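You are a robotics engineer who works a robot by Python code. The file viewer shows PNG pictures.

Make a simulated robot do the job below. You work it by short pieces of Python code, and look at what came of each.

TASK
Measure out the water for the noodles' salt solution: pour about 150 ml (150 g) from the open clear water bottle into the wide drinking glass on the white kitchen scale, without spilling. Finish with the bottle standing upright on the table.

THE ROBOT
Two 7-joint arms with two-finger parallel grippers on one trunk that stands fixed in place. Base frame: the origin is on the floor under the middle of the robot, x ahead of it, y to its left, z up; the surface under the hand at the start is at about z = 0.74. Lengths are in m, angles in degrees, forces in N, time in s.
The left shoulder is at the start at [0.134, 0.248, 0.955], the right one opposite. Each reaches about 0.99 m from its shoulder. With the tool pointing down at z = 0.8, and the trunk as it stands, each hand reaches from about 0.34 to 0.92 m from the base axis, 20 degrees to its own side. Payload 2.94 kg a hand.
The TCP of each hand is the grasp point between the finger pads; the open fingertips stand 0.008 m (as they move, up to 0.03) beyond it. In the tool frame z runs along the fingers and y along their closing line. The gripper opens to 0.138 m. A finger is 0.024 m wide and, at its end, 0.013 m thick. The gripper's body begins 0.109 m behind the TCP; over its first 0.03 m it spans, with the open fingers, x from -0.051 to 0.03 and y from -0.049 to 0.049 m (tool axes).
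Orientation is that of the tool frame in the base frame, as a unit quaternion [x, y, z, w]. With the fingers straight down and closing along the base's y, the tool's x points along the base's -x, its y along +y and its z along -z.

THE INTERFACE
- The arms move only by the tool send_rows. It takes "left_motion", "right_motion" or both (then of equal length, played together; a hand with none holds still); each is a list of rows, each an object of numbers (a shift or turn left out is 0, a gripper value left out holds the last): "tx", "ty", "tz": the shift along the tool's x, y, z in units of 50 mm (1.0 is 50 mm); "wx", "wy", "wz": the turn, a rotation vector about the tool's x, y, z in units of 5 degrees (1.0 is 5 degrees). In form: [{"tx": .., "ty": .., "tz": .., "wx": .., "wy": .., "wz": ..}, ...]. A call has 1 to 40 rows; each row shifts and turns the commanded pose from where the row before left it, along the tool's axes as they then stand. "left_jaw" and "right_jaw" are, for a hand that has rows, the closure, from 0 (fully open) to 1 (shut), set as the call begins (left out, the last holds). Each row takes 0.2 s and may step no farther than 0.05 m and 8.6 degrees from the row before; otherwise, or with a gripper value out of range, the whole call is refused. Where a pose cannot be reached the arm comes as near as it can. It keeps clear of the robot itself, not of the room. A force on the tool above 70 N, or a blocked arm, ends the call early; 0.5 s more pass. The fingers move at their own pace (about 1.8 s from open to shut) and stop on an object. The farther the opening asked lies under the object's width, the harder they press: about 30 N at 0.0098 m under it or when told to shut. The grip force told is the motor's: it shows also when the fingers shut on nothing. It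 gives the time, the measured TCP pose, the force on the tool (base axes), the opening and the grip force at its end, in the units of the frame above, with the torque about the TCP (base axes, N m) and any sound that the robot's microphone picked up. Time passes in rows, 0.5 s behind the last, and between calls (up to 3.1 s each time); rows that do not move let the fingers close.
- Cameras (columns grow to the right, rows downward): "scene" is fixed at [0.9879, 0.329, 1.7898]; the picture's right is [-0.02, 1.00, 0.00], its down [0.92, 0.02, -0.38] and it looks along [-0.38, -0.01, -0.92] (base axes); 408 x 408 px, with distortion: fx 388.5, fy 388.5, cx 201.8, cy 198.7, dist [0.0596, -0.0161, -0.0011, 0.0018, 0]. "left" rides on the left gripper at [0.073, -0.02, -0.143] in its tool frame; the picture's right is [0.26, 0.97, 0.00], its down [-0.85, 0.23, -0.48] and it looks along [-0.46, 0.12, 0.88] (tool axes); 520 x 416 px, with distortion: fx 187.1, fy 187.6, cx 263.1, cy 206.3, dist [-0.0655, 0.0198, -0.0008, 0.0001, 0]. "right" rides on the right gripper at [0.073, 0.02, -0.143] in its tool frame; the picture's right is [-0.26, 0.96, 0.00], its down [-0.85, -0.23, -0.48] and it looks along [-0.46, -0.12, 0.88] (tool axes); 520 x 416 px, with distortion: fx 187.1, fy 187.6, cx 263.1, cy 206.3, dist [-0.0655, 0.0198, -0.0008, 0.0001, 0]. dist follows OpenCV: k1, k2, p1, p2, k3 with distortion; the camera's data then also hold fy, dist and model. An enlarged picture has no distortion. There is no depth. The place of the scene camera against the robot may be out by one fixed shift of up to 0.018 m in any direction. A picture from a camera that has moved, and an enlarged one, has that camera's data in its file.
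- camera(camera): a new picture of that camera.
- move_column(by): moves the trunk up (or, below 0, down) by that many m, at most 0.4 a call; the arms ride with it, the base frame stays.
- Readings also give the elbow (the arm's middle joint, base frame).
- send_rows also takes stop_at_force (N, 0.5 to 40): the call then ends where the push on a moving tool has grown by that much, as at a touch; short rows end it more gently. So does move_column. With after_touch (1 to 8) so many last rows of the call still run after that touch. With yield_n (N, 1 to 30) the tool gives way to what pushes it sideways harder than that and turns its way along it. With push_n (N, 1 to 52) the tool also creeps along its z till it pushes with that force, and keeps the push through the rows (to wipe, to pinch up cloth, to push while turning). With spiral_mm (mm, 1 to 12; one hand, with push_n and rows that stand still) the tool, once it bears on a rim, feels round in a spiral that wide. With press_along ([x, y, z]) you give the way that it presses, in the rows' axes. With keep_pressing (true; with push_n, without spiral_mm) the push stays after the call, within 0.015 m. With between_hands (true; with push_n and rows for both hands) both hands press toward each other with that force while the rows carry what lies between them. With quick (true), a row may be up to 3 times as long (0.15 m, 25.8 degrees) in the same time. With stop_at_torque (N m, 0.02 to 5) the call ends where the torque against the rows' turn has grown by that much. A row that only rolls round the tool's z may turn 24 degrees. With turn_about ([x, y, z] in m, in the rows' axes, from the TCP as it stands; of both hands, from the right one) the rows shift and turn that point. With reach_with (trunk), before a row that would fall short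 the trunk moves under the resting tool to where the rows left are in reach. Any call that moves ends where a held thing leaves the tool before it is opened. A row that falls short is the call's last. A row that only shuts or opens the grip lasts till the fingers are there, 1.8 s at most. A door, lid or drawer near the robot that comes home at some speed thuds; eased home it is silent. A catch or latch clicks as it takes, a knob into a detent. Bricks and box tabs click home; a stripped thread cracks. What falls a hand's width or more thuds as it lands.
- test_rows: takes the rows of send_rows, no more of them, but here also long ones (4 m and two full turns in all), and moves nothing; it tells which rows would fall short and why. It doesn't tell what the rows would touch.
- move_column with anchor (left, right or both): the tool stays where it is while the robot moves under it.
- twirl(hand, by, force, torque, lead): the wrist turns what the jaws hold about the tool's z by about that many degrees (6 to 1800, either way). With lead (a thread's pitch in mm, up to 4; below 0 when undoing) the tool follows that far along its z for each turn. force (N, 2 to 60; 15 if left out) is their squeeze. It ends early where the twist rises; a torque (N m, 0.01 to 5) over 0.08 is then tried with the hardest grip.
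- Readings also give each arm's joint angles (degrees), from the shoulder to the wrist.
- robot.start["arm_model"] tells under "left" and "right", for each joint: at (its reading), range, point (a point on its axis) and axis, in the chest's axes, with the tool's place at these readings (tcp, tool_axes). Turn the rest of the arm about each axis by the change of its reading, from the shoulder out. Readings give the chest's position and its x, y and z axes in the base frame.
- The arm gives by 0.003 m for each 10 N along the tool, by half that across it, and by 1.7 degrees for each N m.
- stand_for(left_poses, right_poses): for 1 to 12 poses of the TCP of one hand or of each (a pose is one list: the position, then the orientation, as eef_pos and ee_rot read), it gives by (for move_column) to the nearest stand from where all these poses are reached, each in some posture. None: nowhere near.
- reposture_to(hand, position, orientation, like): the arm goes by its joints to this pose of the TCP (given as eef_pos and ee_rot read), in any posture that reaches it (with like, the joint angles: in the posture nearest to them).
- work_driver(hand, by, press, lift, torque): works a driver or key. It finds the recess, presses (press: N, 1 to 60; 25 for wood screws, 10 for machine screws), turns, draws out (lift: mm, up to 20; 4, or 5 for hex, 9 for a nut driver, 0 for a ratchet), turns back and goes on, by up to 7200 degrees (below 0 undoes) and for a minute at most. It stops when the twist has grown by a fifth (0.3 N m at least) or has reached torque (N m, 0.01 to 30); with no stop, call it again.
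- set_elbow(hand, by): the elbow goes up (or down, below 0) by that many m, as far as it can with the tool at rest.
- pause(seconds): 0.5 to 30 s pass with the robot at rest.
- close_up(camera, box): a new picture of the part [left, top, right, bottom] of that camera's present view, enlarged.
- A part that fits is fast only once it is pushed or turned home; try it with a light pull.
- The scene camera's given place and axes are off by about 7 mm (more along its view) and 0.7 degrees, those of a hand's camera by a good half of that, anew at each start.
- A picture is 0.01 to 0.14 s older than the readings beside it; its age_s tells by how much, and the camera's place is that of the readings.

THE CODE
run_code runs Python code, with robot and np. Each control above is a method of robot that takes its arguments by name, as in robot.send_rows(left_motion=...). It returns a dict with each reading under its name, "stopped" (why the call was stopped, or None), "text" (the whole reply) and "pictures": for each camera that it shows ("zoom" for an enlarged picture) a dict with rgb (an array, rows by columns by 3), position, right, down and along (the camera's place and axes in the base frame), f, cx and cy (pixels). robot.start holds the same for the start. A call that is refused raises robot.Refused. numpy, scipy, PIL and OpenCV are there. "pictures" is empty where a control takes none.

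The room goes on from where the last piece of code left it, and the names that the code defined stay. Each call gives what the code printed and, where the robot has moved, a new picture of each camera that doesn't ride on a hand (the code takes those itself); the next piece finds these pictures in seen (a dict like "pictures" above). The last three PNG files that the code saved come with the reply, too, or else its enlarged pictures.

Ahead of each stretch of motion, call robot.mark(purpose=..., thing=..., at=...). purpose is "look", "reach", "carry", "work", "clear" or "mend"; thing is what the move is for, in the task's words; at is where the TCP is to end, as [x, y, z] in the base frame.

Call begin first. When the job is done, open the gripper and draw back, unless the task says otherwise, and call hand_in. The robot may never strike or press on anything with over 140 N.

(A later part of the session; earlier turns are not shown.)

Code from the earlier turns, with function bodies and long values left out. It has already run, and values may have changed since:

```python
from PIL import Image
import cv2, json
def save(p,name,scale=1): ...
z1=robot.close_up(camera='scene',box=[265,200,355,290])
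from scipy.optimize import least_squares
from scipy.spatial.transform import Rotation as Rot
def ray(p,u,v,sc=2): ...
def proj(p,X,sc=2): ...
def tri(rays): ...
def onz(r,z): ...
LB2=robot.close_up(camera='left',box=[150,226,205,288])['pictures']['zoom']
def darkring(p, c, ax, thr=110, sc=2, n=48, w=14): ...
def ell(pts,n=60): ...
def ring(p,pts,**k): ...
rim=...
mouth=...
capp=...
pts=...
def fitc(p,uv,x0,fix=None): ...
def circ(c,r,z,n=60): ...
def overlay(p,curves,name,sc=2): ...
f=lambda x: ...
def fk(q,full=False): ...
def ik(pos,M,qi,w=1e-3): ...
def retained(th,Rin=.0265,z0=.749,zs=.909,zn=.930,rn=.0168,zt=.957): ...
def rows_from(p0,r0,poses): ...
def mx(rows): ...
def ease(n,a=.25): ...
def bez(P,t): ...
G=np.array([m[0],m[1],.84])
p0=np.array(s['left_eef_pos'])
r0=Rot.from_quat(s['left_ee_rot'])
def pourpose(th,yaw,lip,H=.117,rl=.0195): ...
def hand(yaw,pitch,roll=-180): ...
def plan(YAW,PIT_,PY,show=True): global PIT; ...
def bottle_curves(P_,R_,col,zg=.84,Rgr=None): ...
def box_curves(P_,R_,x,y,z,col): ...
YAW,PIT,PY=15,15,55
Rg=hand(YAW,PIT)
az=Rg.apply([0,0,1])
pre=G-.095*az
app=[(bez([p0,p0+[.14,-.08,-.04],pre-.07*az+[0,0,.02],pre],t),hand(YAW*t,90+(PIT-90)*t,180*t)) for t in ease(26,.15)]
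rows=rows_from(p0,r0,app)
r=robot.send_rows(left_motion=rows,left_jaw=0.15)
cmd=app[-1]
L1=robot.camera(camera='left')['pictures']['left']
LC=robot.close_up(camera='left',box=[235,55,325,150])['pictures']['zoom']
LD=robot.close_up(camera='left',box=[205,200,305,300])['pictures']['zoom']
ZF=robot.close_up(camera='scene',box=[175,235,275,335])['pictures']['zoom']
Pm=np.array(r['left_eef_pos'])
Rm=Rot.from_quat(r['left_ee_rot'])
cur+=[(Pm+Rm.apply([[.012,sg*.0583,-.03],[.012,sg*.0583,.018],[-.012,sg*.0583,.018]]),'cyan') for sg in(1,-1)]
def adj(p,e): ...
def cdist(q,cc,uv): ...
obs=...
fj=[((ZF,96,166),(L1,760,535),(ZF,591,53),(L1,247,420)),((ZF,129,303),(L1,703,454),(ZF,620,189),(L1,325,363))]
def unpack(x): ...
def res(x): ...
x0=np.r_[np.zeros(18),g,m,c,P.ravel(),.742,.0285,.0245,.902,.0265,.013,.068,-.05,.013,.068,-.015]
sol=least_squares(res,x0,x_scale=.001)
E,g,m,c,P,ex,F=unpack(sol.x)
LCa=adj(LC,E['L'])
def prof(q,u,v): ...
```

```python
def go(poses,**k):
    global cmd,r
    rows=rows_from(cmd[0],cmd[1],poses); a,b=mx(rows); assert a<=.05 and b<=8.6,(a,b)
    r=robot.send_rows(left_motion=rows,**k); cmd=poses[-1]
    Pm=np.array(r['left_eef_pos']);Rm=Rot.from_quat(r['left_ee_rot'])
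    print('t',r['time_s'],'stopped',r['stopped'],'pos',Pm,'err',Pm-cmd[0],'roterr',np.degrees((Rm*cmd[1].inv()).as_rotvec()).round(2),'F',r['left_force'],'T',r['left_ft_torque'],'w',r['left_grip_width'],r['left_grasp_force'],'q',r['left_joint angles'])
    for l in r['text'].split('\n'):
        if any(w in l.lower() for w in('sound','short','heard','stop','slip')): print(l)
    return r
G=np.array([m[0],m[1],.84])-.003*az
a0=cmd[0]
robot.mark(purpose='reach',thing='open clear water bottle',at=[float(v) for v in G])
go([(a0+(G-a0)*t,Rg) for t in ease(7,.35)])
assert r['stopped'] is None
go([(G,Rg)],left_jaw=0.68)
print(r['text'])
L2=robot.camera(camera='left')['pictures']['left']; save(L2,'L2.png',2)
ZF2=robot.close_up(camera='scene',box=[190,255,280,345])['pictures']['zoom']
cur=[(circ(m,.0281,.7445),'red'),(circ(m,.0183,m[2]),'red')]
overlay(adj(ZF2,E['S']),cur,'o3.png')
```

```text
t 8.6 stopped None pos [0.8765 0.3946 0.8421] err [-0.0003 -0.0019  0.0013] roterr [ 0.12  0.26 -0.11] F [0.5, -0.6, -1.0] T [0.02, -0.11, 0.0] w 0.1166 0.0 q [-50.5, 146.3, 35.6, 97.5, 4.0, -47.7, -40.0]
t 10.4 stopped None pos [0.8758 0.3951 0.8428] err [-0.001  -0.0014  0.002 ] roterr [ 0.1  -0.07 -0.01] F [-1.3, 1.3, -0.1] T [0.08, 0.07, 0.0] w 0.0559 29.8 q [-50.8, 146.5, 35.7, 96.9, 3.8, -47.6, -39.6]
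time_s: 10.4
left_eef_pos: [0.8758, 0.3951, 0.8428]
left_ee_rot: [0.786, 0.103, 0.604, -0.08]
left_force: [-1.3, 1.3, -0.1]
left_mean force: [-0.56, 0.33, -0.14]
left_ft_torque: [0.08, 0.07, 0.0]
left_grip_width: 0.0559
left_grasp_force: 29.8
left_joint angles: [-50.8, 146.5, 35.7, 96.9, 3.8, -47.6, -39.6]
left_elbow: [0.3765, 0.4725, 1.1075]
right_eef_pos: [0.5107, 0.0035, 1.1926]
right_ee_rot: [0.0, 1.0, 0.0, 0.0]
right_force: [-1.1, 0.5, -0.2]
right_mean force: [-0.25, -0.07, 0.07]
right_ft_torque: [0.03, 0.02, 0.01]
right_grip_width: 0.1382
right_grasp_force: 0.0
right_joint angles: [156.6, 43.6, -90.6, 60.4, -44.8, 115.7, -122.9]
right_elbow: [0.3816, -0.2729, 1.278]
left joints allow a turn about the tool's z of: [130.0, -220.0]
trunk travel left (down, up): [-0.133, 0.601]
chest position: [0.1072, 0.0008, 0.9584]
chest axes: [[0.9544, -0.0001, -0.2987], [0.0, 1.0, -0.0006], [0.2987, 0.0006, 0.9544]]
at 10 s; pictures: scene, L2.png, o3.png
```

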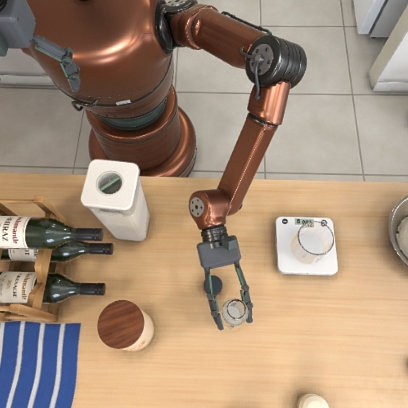

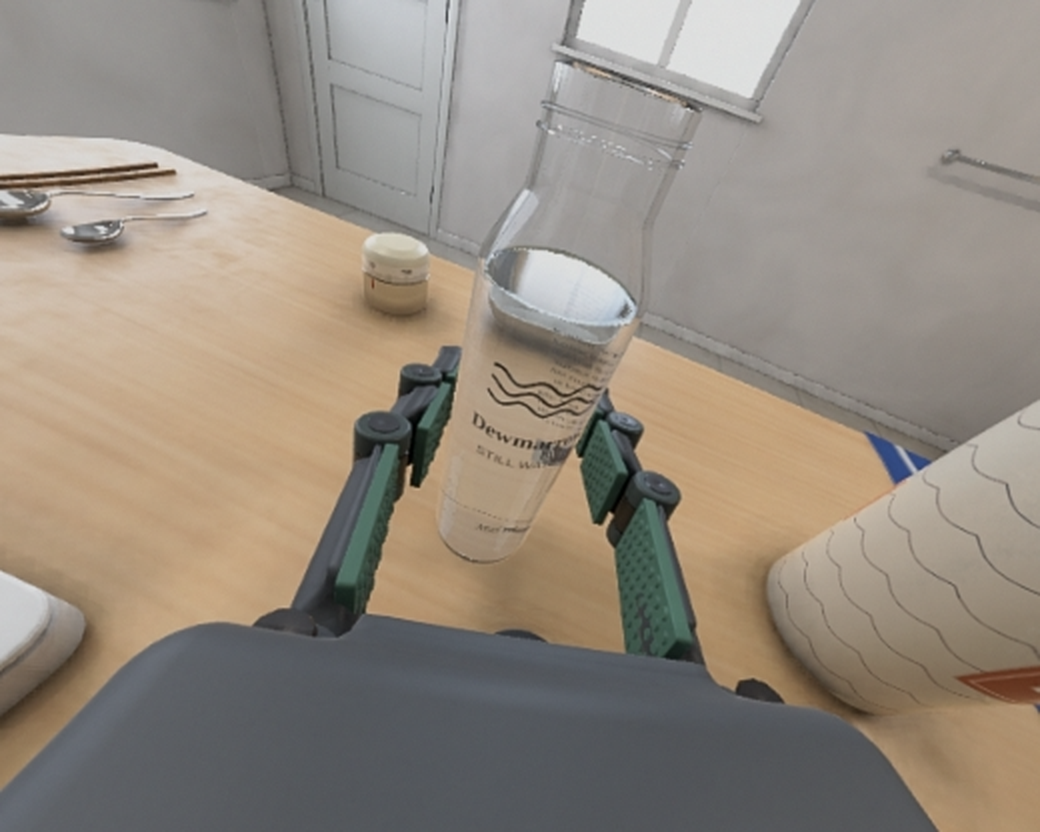

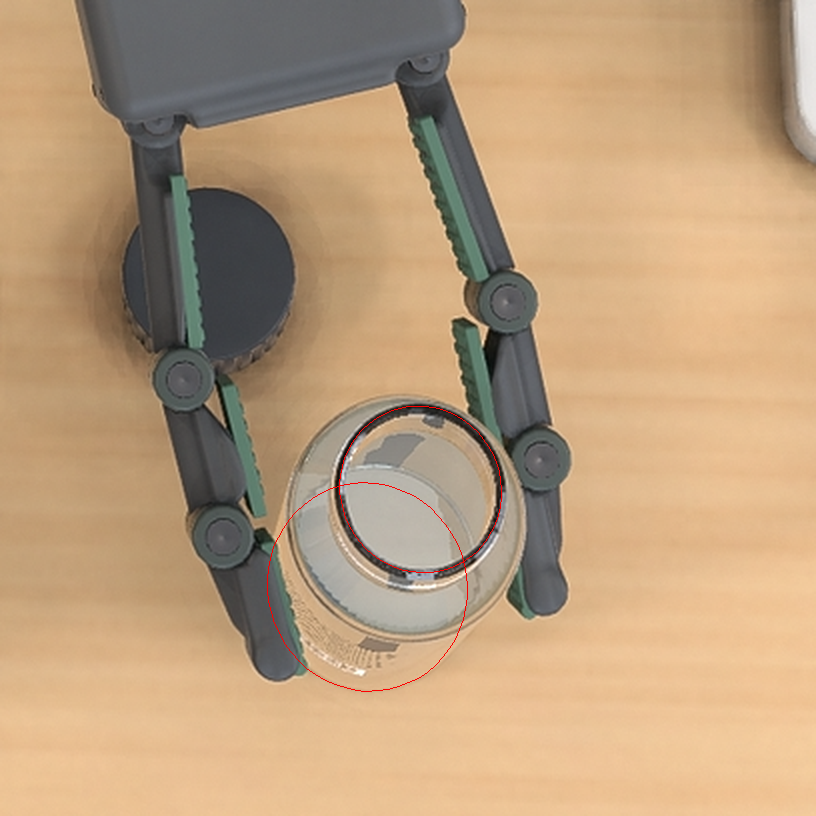

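```python
Pg=np.array(r['left_eef_pos']);Rgm=Rot.from_quat(r['left_ee_rot'])
top_t=Rg.inv().apply(m[:3]-Pg); ax_t=Rg.inv().apply([0,0,1]); print(top_t,ax_t)
d=np.array([-np.sin(np.radians(PY)),np.cos(np.radians(PY)),0]); tax=np.cross([0,0,1],d)
def orient(th,yaw=PY): return Rot.from_rotvec(tax*np.radians(th))*hand(yaw,PIT)
lip_t=top_t+hand(PY,PIT).inv().apply(d*.0185)
def lip_at(th):
    h=np.interp(th,[55,68,76,82,90],[.040,.028,.023,.020,.018]); b=np.interp(th,[55,68,82],[.014,.011,.010])
    return np.r_[g[:2],g[2]+h]-b*d
def pp(th):
    R_=orient(th); return lip_at(th)-R_.apply(lip_t),R_
# point clouds in tool frame
zs=np.linspace(.7425,m[2],70); rs=np.interp(zs,[.7425,.904,.912,.928,.94,.942,.948,.95,.96],[.0287,.0287,.027,.0195,.0195,.021,.021,.0195,.0195])
bot_t=Rg.inv().apply(np.vstack([circ(m,a,b,36) for a,b in zip(rs,zs)])-Pg)
def boxpts(x,y,z): return np.array([[a,b,c_] for a in np.linspace(*x,6) for b in np.linspace(*y,6) for c_ in np.linspace(*z,8)])
hand_t=np.vstack([boxpts((-.013,.013),(-.052,.052),(-.11,.03)),boxpts((-.051,.03),(-.05,.05),(-.3,-.109)),boxpts((.03,.095),(-.05,.02),(-.17,-.12))])
def dcyl(X,c_,rad,zt):
    a=np.maximum(np.linalg.norm(X[:,:2]-c_[:2],axis=1)-rad,0); b=np.maximum(X[:,2]-zt,0); return np.hypot(a,b).min()
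def dbox(X,lo_,hi_): return np.linalg.norm(np.maximum(np.maximum(lo_-X,X-hi_),0),axis=1).min()
def clear(P_,R_):
    o=[]
    for T in(bot_t,hand_t):
        X=P_+R_.apply(T); o+=[dcyl(X,g,.0435,g[2]),dbox(X,np.array([.6,.52,0]),np.array([.765,.675,.77])),X[:,2].min()-.7425,dcyl(X,c,.025,.771)]
    return np.round(o,3)
def sm(x): x=np.clip(x,0,1); return x*x*(3-2*x)
Pp,Rp=pp(55)
carry=[]
N=24
for i,t in enumerate(ease(N,.25)):
    u=(i+1)/N
    carry.append((bez([G,G+[0,0,.075],Pp+[.012,-.03,.03],Pp],t),orient(55*sm((u-.2)/.8),YAW+(PY-YAW)*sm((u-.1)/.8))))
print(mx(rows_from(*cmd,carry)))
print('bottle: glass scale table cap | hand: glass scale table cap')
for P_,R_ in carry[1::2]+[pp(t) for t in(62,68,75,82,86)]: print(P_,(P_+R_.apply(lip_t)),round(np.degrees(np.arccos(min(1,R_.apply(ax_t)[2]))),1),clear(P_,R_))
print(robot.test_rows(left_motion=rows_from(*cmd,carry+[pp(t) for t in(62,68,75,82,88)]))['text'])
```

```text
[ 0.1096 -0.0011 -0.025 ] [ 0.9659 -0.     -0.2588]
(np.float64(0.011046716646521494), np.float64(5.232595426442458))
bottle: glass scale table cap | hand: glass scale table cap
[0.8767 0.3967 0.8464] [0.8757 0.4167 0.9587] 0.0 [0.199 0.139 0.004 0.042 0.145 0.119 0.083 0.055]
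[0.8748 0.3991 0.8599] [0.8735 0.4191 0.9722] 0.0 [0.196 0.136 0.017 0.041 0.144 0.126 0.096 0.068]
[0.8691 0.4065 0.8737] [0.8658 0.4271 0.9858] 0.6 [0.187 0.127 0.031 0.041 0.142 0.132 0.109 0.082]
[0.8601 0.4182 0.8831] [0.8498 0.4424 0.994 ] 4.1 [0.173 0.119 0.039 0.045 0.135 0.132 0.112 0.089]
[0.849  0.4329 0.8879] [0.8276 0.4631 0.9958] 9.9 [0.154 0.111 0.042 0.051 0.123 0.121 0.108 0.091]
[0.8366 0.4497 0.8889] [0.8019 0.4869 0.991 ] 17.4 [0.131 0.102 0.042 0.058 0.106 0.107 0.1   0.092]
[0.8238 0.4673 0.8866] [0.7756 0.5118 0.9799] 25.8 [0.105 0.093 0.041 0.066 0.086 0.092 0.092 0.093]
[0.8115 0.4848 0.8817] [0.751  0.5358 0.9638] 34.3 [0.077 0.082 0.04  0.074 0.067 0.076 0.084 0.094]
[0.8007 0.5012 0.8747] [0.7304 0.5572 0.9449] 42.2 [0.049 0.071 0.038 0.082 0.052 0.062 0.078 0.096]
[0.7925 0.5147 0.8668] [0.7154 0.5743 0.9261] 48.8 [0.026 0.061 0.036 0.089 0.04  0.049 0.072 0.099]
[0.7884 0.5228 0.8606] [0.7075 0.5847 0.9119] 53.3 [0.011 0.056 0.034 0.094 0.034 0.041 0.064 0.1  ]
[0.7873 0.5253 0.8582] [0.7052 0.588  0.9066] 55.0 [0.006 0.054 0.034 0.095 0.032 0.039 0.061 0.1  ]
[0.7902 0.5233 0.8647] [0.7039 0.5889 0.9001] 62.0 [0.007 0.065 0.049 0.099 0.04  0.044 0.067 0.096]
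[0.7916 0.5223 0.8707] [0.7027 0.5897 0.8946] 68.0 [0.006 0.074 0.063 0.104 0.046 0.05  0.072 0.092]
[0.7929 0.5214 0.8801] [0.7023 0.59   0.8902] 75.0 [0.008 0.084 0.083 0.114 0.052 0.06  0.082 0.091]
[0.7928 0.5215 0.8904] [0.7019 0.5903 0.8866] 82.0 [0.009 0.094 0.104 0.128 0.052 0.071 0.094 0.094]
[0.7924 0.5218 0.8973] [0.7019 0.5903 0.8856] 86.0 [0.011 0.1   0.118 0.137 0.052 0.077 0.102 0.098]
every row is in reach
at 10 s; pictures: scene
```

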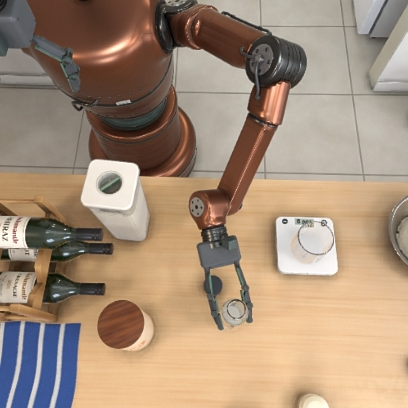

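```python
def lip_at(th):
    h=np.interp(th,[55,68,76,82,90],[.047,.033,.027,.023,.021]); b=np.interp(th,[55,68,82],[.015,.012,.011])
    return np.r_[g[:2],g[2]+h]-b*d
Pp,Rp=pp(55); carry=[]; N=22
for i,t in enumerate(ease(N,.25)):
    u=(i+1)/N
    carry.append((bez([G,G+[0,0,.08],Pp+[.012,-.03,.03],Pp],t),orient(55*sm((u-.2)/.8),YAW+(PY-YAW)*sm((u-.1)/.8))))
print(min(clear(*x)[0] for x in carry))
robot.mark(purpose='carry',thing='open clear water bottle',at=[float(v) for v in Pp])
go(carry)
def look(tag=''):
    global ZD1,L3
    Pm=np.array(r['left_eef_pos']);Rm=Rot.from_quat(r['left_ee_rot'])
    print('tilt',np.degrees(np.arccos(Rm.apply(ax_t)[2])),'lip-glass',Pm+Rm.apply(lip_t)-g[:3])
    ZD1=robot.close_up(camera='scene',box=[280,200,348,268])['pictures']['zoom']
    mc=Pm+Rm.apply(Rg.inv().apply(circ(m,.0183,m[2])-Pg))
    overlay(adj(ZD1,E['S']),[(mc,'red')],'o1.png')
    L3=robot.camera(camera='left')['pictures']['left']
    overlay(adj(L3,E['L']),[(mc,'red'),(circ(g,g[3],g[2]),'blue')],'o2.png')
look()
RG1=robot.close_up(camera='right',box=[425,90,520,185])['pictures']['zoom']; save(RG1,'o3.png')
```

```text
0.012
t 15.5 stopped None pos [0.7877 0.5228 0.8669] err [-0.0004 -0.0019  0.0017] roterr [ 0.05  0.29 -0.01] F [0.2, 0.3, -6.8] T [0.01, 0.04, 0.05] w 0.0559 30.4 q [-54.2, 136.9, 42.5, 107.7, 15.6, -78.4, 8.8]
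tilt 54.737153921976635 lip-glass [ 0.0121 -0.0106  0.0491]
at 16 s; pictures: scene, o1.png, o2.png, o3.png
```

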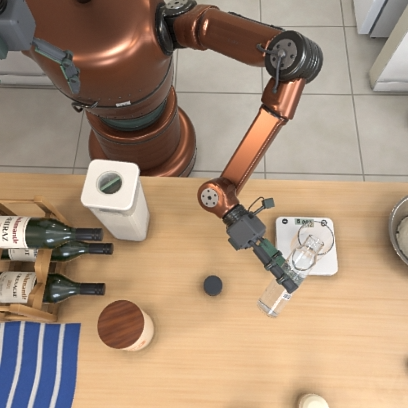

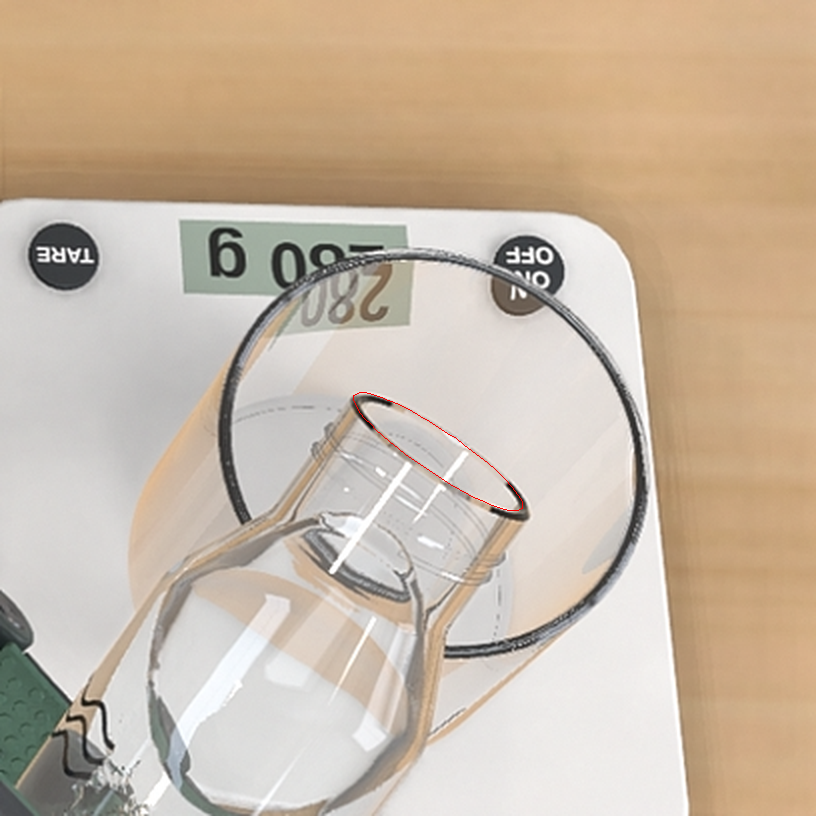

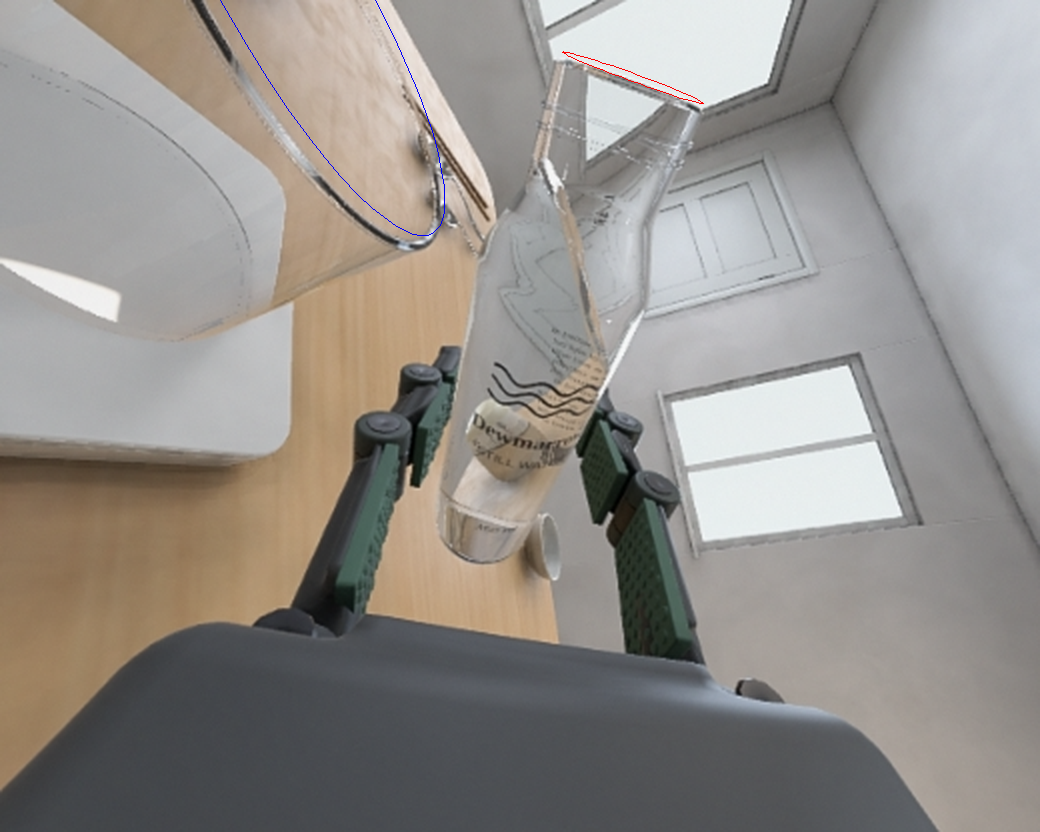

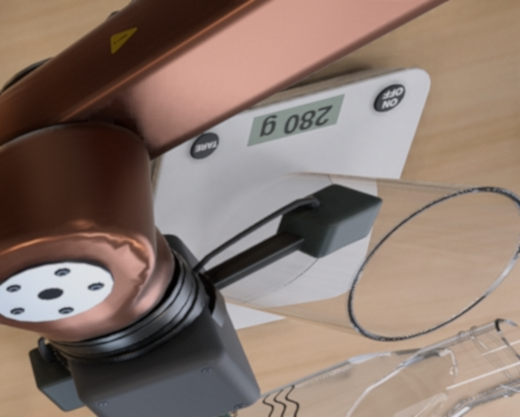

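```python
log=[]
def disp():
    p=robot.close_up(camera='right',box=[452,98,502,138])['pictures']['zoom']
    X=np.array([[.632,.630,.7695],[.632,.563,.7695],[.604,.563,.7695],[.604,.630,.7695]])
    H=cv2.getPerspectiveTransform(proj(adj(p,E['R']),X,1).astype(np.float32),np.float32([[0,0],[335,0],[335,140],[0,140]]))
    a=cv2.warpPerspective(np.asarray(p['rgb']).astype(np.uint8),H,(335,140),flags=cv2.INTER_CUBIC)
    return a
def strip(ims,name='disp.png'): Image.fromarray(np.vstack(ims)).save(name)
ths=[56.5,59.5,62.5,65,67,68.6,70,71.2,72.3,73.3,74.2,75,75.7,76.3,76.9,77.4,77.9,78.3,78.7,79]
robot.mark(purpose='work',thing='pour water from the bottle into the wide drinking glass',at=[float(v) for v in pp(82)[0]])
ims=[disp()]
go([pp(t) for t in ths]); ims.append(disp())
r=robot.pause(seconds=0.8); print(r['time_s'],r.get('left_mean force'),r['left_force']); ims.append(disp())
look(); ims.append(disp()); strip(ims)
```

```text
t 21.5 stopped None pos [0.7934 0.5195 0.8904] err [-0.0004 -0.0012  0.001 ] roterr [-0.03  0.06 -0.1 ] F [-1.1, 1.3, -5.3] T [0.01, 0.1, -0.02] w 0.0559 29.7 q [-57.5, 137.6, 44.1, 104.7, 8.9, -78.9, 33.6]
22.7 [-0.21, -0.14, -5.54] [0.1, -0.6, -5.3]
tilt 78.96466730100722 lip-glass [ 0.0089 -0.0076  0.0259]
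at 24 s; pictures: scene, o1.png, o2.png, disp.png
```

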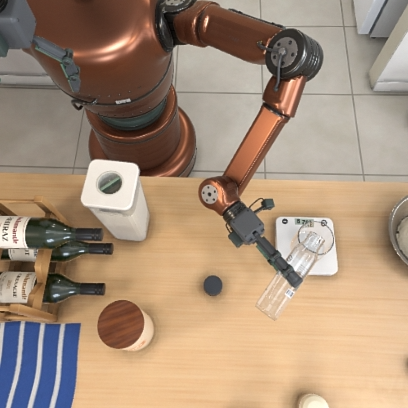

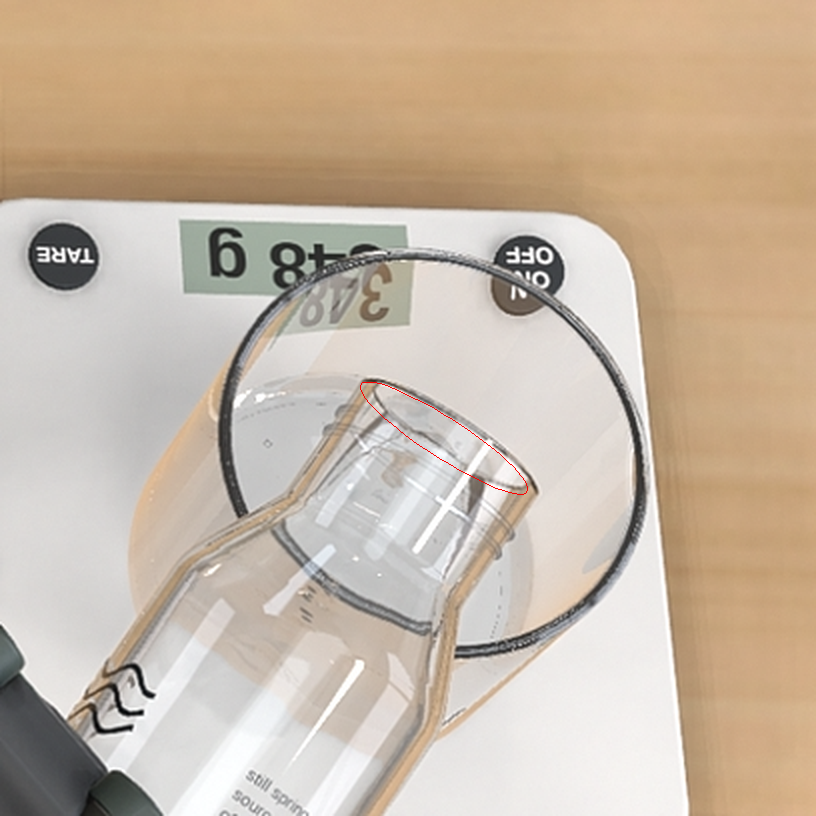

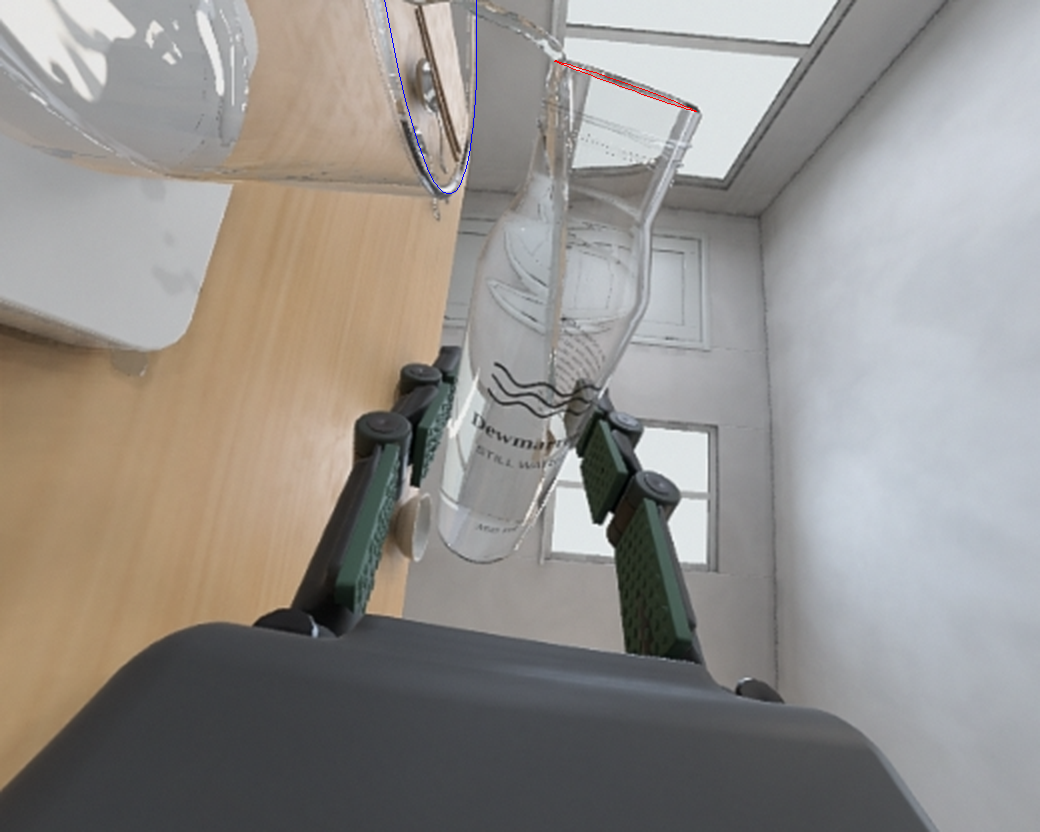

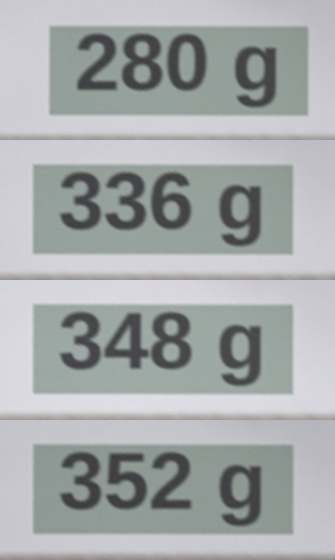

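```python
L3a=adj(L3,E['L'])
Image.fromarray(np.asarray(L3['rgb']).astype(np.uint8)[0:210,40:320]).resize((1120,840),Image.BICUBIC).save('o1.png')
nrm=tax
def onplane(q,u,v):
    o,dd=ray(q,u,v); t=((np.r_[g[:2],0]-o)@nrm)/(dd@nrm); X=o+t*dd-g[:3]; return round(X@d,4),round(X[2],4)
for n,uv in dict(drop1=(437,205),drop2=(437,216),lip=(558,60),stream1=(520,25),stream2=(478,5),neckbase=(530,178),shoulder=(487,245),body=(465,345),rim=(446,197)).items(): print(n,onplane(L3a,*uv))
for uv,z in[((153,188),.77),((165,275),.77),((187,275),.77),((130,362),.7425),((112,352),.7425),((146,374),.7425)]:
    X=onz(ray(L3a,*uv),z); print(X,round((X-g[:3])@d,4),round((X-g[:3])@nrm,4))
save(seen['scene'],'o2.png',2.5)
```

```text
drop1 (np.float64(-0.0465), np.float64(-0.0061))
drop2 (np.float64(-0.0496), np.float64(-0.0064))
lip (np.float64(-0.0114), np.float64(0.0268))
stream1 (np.float64(-0.0059), np.float64(0.0172))
stream2 (np.float64(-0.0032), np.float64(0.0074))
neckbase (np.float64(-0.0374), np.float64(0.0217))
shoulder (np.float64(-0.0573), np.float64(0.0091))
body (np.float64(-0.096), np.float64(0.0001))
rim (np.float64(-0.0441), np.float64(-0.0032))
[0.7312 0.5684 0.77  ] -0.0465 0.0011
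[0.7425 0.5452 0.77  ] -0.0691 0.0137
[0.7494 0.5495 0.77  ] -0.0723 0.0062
[0.764  0.5201 0.7425] -0.1011 0.0219
[0.7574 0.5215 0.7425] -0.0949 0.0245
[0.7709 0.5176 0.7425] -0.1082 0.02
at 24 s; pictures: o1.png, o2.png
```

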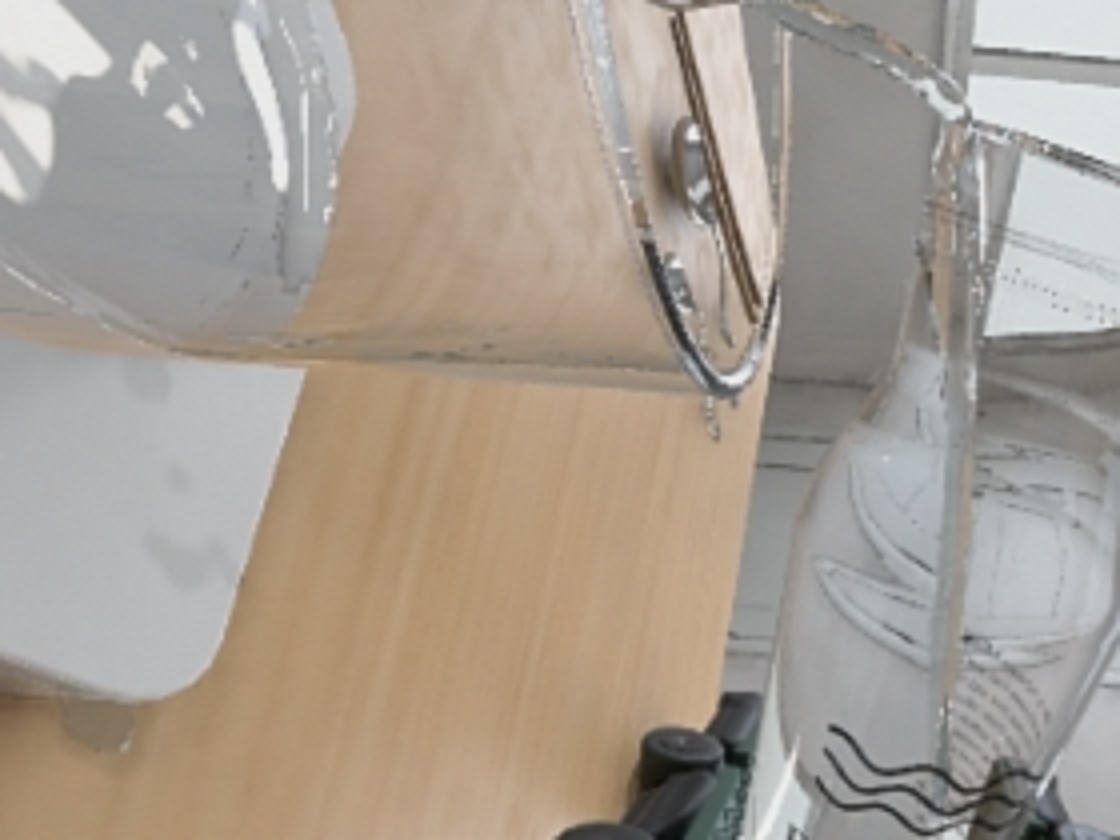

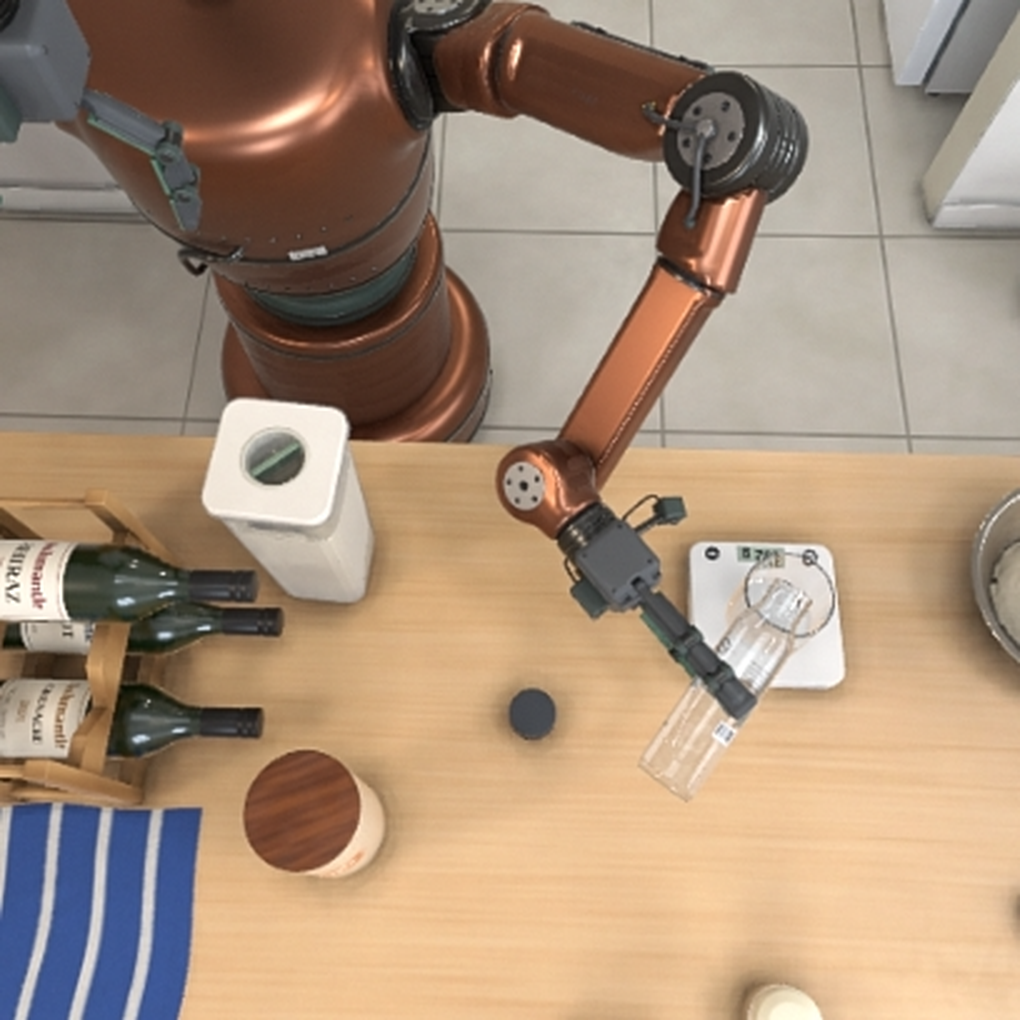

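```python
print(z1.keys())
def norm_disp(a):
    f=a.astype(np.float32); mk=((f[...,1]-f[...,2])>3)&((f[...,1]-f[...,0])>4)
    mk=cv2.morphologyEx(mk.astype(np.uint8),cv2.MORPH_OPEN,np.ones((3,3),np.uint8))
    cols=np.where(mk.sum(0)>8)[0]; rws=np.where(mk.sum(1)>25)[0]
    gr=f.mean(2)[rws[0]:rws[-1]+1,cols[0]:cols[-1]+1]
    gr=cv2.resize(gr,(260,90)); bg=np.percentile(gr,75); fg=np.percentile(gr,3)
    return np.clip((bg-gr)/(bg-fg),0,1)
nd=[norm_disp(a) for a in ims]
X0=[24,68,112];W=46
T={}
for a,tx in zip(nd,['280','336','348','352']):
    for x,ch in zip(X0,tx): T.setdefault(ch,a[4:70,x:x+W].copy())
ys,xs=np.where(T['0']>.5); print(ys.min(),ys.max(),xs.min(),xs.max())
y0_,y1_,x0_,x1_=ys.min(),ys.max(),xs.min(),xs.max()
M=np.float32([[-1,0,x0_+x1_],[0,-1,y0_+y1_]]); T['9']=cv2.warpAffine(T['6'],M,(W,66))
def poly(pts_):
    im=np.zeros((66*4,W*4),np.uint8); P_=np.array([[(x0_+u*(x1_-x0_+1))*4,(y0_+v*(y1_-y0_+1))*4] for u,v in pts_],np.int32)
    cv2.fillPoly(im,[P_],255); return cv2.GaussianBlur(cv2.resize(im,(W,66),interpolation=cv2.INTER_AREA).astype(np.float32)/255,(0,0),1.3)
T['1']=poly([(.05,.99),(.05,.84),(.41,.84),(.41,.18),(.06,.33),(.06,.17),(.43,.01),(.70,.01),(.70,.84),(1.03,.84),(1.03,.99)])
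T['7']=poly([(0,.01),(1,.01),(1,.17),(.72,.46),(.56,.75),(.52,.99),(.22,.99),(.27,.72),(.45,.43),(.71,.17),(0,.17)])
def ocr(a):
    n=np.pad(norm_disp(a),6); out='';sc=[]
    for x in X0:
        win=n[4:82,x:x+W+12]; v={k:cv2.matchTemplate(win,t.astype(np.float32),cv2.TM_CCOEFF_NORMED).max() for k,t in T.items()}
        k=sorted(v,key=v.get)[::-1]; out+=k[0]; sc.append((round(float(v[k[0]]),2),round(float(v[k[1]]),2)))
    return int(out),sc
import time
t_=time.time(); print([ocr(a) for a in ims],time.time()-t_)
Image.fromarray((np.vstack([np.hstack([T[k] for k in sorted(T)]),np.pad(nd[2],((0,0),(0,200)))])*255).astype(np.uint8)).resize((920,312)).save('o1.png')
# poses with the lip further over the glass, 10 mm clear of the rim
def pq(th,b,cl=.010):
    R_=orient(th); h=.022
    while True:
        P_=np.r_[g[:2],g[2]+h]+b*d-R_.apply(lip_t)
        if dcyl(P_+R_.apply(bot_t),g,.0435,g[2])>=cl: return P_,R_
        h+=.0005
pour2=[pq(t,b) for t,b in[(79.4,-.009),(80,-.005),(80.6,-.001),(81.2,.003),(81.8,.006),(82.3,.007),(82.7,.007),(83,.007)]]
back=[pq(t,b) for t,b in[(79,.006),(73.5,.004),(67.5,.001),(62,-.003),(57.5,-.007),(54.5,-.010),(53,-.012)]]
for P_,R_ in [cmd]+pour2+back: print(P_,P_+R_.apply(lip_t)-g[:3],clear(P_,R_))
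print(mx(rows_from(*cmd,pour2+back)))
```

```text
dict_keys(['stopped', 'text', '4.55 times; it has an f, cx and cy of its own', 'pictures'])
2 60 0 45
[(280, [(1.0, 0.69), (1.0, 0.82), (1.0, 0.8)]), (336, [(1.0, 0.8), (1.0, 0.8), (1.0, 0.83)]), (348, [(0.99, 0.81), (1.0, 0.41), (0.99, 0.82)]), (352, [(0.99, 0.81), (1.0, 0.83), (0.99, 0.68)])] 0.05449700355529785
[0.7938 0.5207 0.8894] [ 0.0092 -0.0064  0.025 ] [0.012 0.094 0.099 0.124 0.052 0.07  0.092 0.094]
[0.792  0.522  0.8897] [ 0.0074 -0.0052  0.0245] [0.01  0.093 0.099 0.124 0.052 0.07  0.092 0.095]
[0.7888 0.5243 0.8924] [ 0.0041 -0.0029  0.026 ] [0.01  0.095 0.103 0.127 0.051 0.072 0.095 0.1  ]
[0.7855 0.5266 0.8946] [ 0.0008 -0.0006  0.027 ] [0.01  0.097 0.106 0.13  0.048 0.073 0.097 0.104]
[0.7822 0.5289 0.8963] [-0.0025  0.0017  0.0275] [0.01  0.098 0.109 0.132 0.045 0.074 0.099 0.107]
[0.7797 0.5306 0.898 ] [-0.0049  0.0034  0.028 ] [0.01  0.099 0.112 0.134 0.042 0.076 0.101 0.111]
[0.7789 0.5312 0.8985] [-0.0057  0.004   0.0275] [0.01  0.1   0.113 0.135 0.042 0.076 0.102 0.111]
[0.7788 0.5312 0.8987] [-0.0057  0.004   0.027 ] [0.01  0.1   0.114 0.136 0.042 0.076 0.102 0.111]
[0.7788 0.5313 0.8988] [-0.0057  0.004   0.0265] [0.01  0.1   0.115 0.136 0.042 0.077 0.102 0.111]
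[0.7797 0.5306 0.8949] [-0.0049  0.0034  0.0305] [0.01  0.096 0.104 0.129 0.04  0.072 0.097 0.11 ]
[0.7808 0.5299 0.889 ] [-0.0033  0.0023  0.0355] [0.01  0.088 0.089 0.12  0.037 0.066 0.091 0.109]
[0.7816 0.5293 0.8822] [-0.0008  0.0006  0.0405] [0.01  0.079 0.074 0.112 0.034 0.06  0.084 0.109]
[0.7825 0.5287 0.8757] [ 0.0025 -0.0017  0.0445] [0.01  0.07  0.06  0.105 0.031 0.054 0.078 0.109]
[0.7832 0.5282 0.8703] [ 0.0057 -0.004   0.0475] [0.01  0.063 0.049 0.101 0.029 0.049 0.073 0.109]
[0.7837 0.5279 0.8663] [ 0.0082 -0.0057  0.049 ] [0.01  0.058 0.041 0.099 0.028 0.046 0.07  0.108]
[0.7842 0.5275 0.8637] [ 0.0098 -0.0069  0.049 ] [0.01  0.055 0.037 0.098 0.027 0.044 0.067 0.107]
(np.float64(0.006838601911889681), np.float64(5.999999999999996))
at 24 s; pictures: o1.png
```

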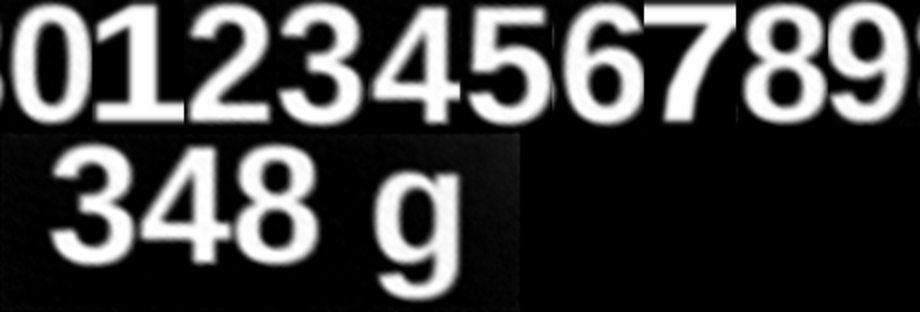

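```python
T['0'][:,:4]=0
ys,xs=np.where(T['0']>.5); y0_,y1_,x0_,x1_=ys.min(),ys.max(),xs.min(),xs.max(); print(y0_,y1_,x0_,x1_)
T['9']=cv2.warpAffine(T['6'],np.float32([[-1,0,x0_+x1_],[0,-1,y0_+y1_]]),(W,66))
T['1']=poly([(.05,.99),(.05,.84),(.41,.84),(.41,.18),(.06,.33),(.06,.17),(.43,.01),(.70,.01),(.70,.84),(1.03,.84),(1.03,.99)])
T['7']=poly([(0,.01),(1,.01),(1,.17),(.72,.46),(.56,.75),(.52,.99),(.22,.99),(.27,.72),(.45,.43),(.71,.17),(0,.17)])
print([ocr(a) for a in ims])
Image.fromarray((np.hstack([T[k] for k in sorted(T)])*255).astype(np.uint8)).resize((920,132)).save('o1.png')
cal=np.array([-.46,.12,.88]); cr=np.array([.26,.97,0]); cd=np.array([-.85,.23,-.48])
cb=np.array([[a*cr+b*cd+c_*cal for a,b in[(-.014,-.014),(.014,-.014),(.014,.014),(-.014,.014),(-.014,-.014)]] for c_ in(0,-.025)])+[.073,-.02,-.143]
cur=[]
for (P_,R_),col in((pp(55),'red'),(pp(79),'blue'),(pour2[-1],'green')):
    cur+=[(P_+R_.apply(x),col) for x in cb]+[(P_+R_.apply([[.073,-.02,-.155],[0,0,-.17],[0,0,-.257]]),col)]
overlay(adj(RG1,E['R']),cur,'o2.png')
cur=[]
P_,R_=pour2[-1]; overlay(adj(ZD1,E['S']),[(P_+R_.apply(Rg.inv().apply(circ(m,.0195,m[2])-Pg)),'green')],'o3.png')
```

```text
2 60 6 45
[(280, [(1.0, 0.69), (1.0, 0.82), (1.0, 0.79)]), (336, [(1.0, 0.8), (1.0, 0.8), (1.0, 0.83)]), (348, [(0.99, 0.81), (1.0, 0.46), (0.99, 0.82)]), (352, [(0.99, 0.81), (1.0, 0.83), (0.99, 0.68)])]
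at 24 s; pictures: o1.png, o2.png, o3.png
```

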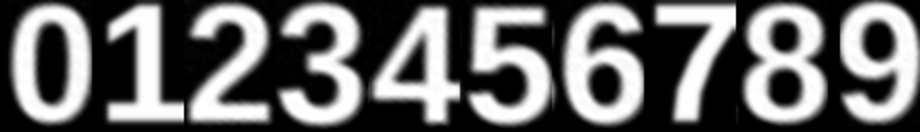

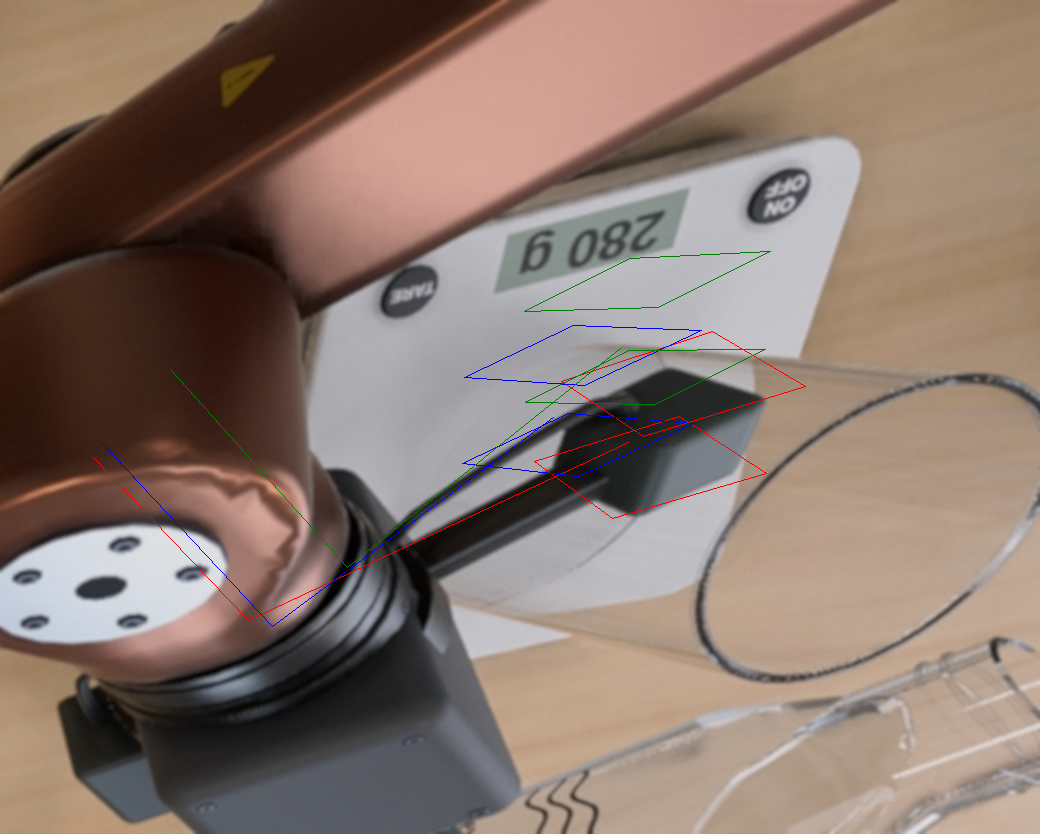

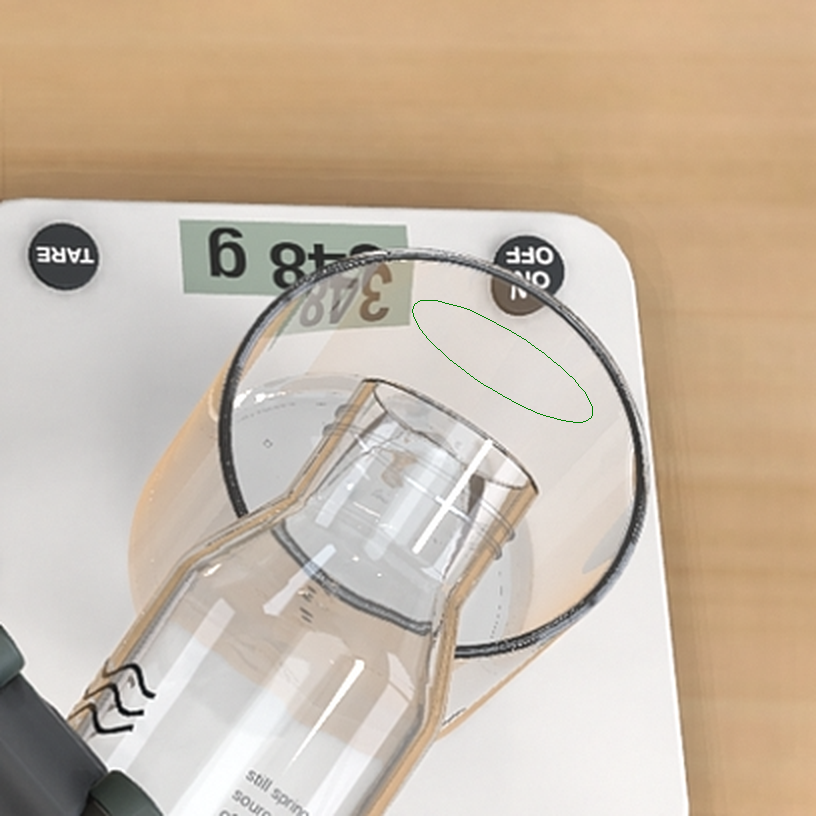

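```python
pour2=[pq(t,b) for t,b in[(79.5,-.009),(80.2,-.005),(80.9,-.001),(81.5,.002),(82,.004),(82.4,.005),(82.75,.005),(83,.005)]]
back=[pq(t,b) for t,b in[(78.5,.005),(72.5,.004),(66.5,.001),(61,-.003),(57,-.007),(54.3,-.010),(53,-.012)]]
robot.mark(purpose='work',thing='pour water from the bottle into the wide drinking glass',at=[float(v) for v in pour2[-1][0]])
La=robot.camera(camera='left')['pictures']['left']
ims2=[disp()]; w0=ocr(ims2[0]); 
assert 345<=w0[0]<=385,w0
go(pour2); t0=time.time(); hist=[]; bad=0
try:
    for i in range(25):
        a=disp(); tn=time.time()-t0; ims2.append(a)
        w,sc=ocr(a); ok=min(sc[0][0],sc[1][0])>.72 and w0[0]<=w<=480
        if not ok:
            bad+=1; hist.append((tn,w,sc,'bad'))
            if bad>=2: break
            continue
        good=[h for h in hist if h[3]!='bad']
        old=[h for h in good if tn-h[0]>.45]
        rate=(w-old[-1][1])/(tn-old[-1][0])*.8 if old else 14
        rate=float(np.clip(rate,3,18)); hist.append((tn,w,sc,rate))
        if w+rate*.95>=429.5 or tn>6: break
finally:
    go(back)
print(w0); [print(h) for h in hist]
ims2.append(disp()); print(ocr(ims2[-1]))
Lb=robot.camera(camera='left')['pictures']['left']
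ims2.append(disp()); print(ocr(ims2[-1]))
save(La,'o1.png',2); save(Lb,'o2.png',2); strip([cv2.resize(a,None,fx=.5,fy=.5) for a in ims2])
```

```text
t 25.8 stopped None pos [0.78   0.5292 0.9005] err [-0.0005 -0.0009  0.0017] roterr [ 0.28  0.22 -0.05] F [-0.1, -0.4, -5.1] T [0.05, 0.06, 0.0] w 0.0559 29.5 q [-53.9, 135.5, 40.3, 107.2, 7.3, -79.3, 37.9]
t 28.1 stopped None pos [0.7821 0.5266 0.8642] err [-0.0021 -0.0009  0.0005] roterr [-0.09 -0.14 -0.08] F [-0.4, 0.5, -4.9] T [0.06, 0.1, -0.02] w 0.0559 30.0 q [-49.6, 140.4, 34.2, 107.0, 17.8, -76.1, 11.7]
(353, [(0.99, 0.81), (1.0, 0.83), (0.99, 0.8)])
(1.9638733863830566, 380, [(1.0, 0.8), (0.99, 0.82), (0.99, 0.8)], 14.0)
(4.094520568847656, 382, [(0.99, 0.8), (1.0, 0.82), (1.0, 0.69)], 3.0)
(6.29790186882019, 385, [(1.0, 0.8), (1.0, 0.82), (0.99, 0.82)], 3.0)
(395, [(0.99, 0.81), (0.99, 0.8), (0.99, 0.83)])
(395, [(1.0, 0.8), (0.99, 0.79), (0.99, 0.81)])
at 28 s; pictures: scene, o1.png, o2.png, disp.png
```

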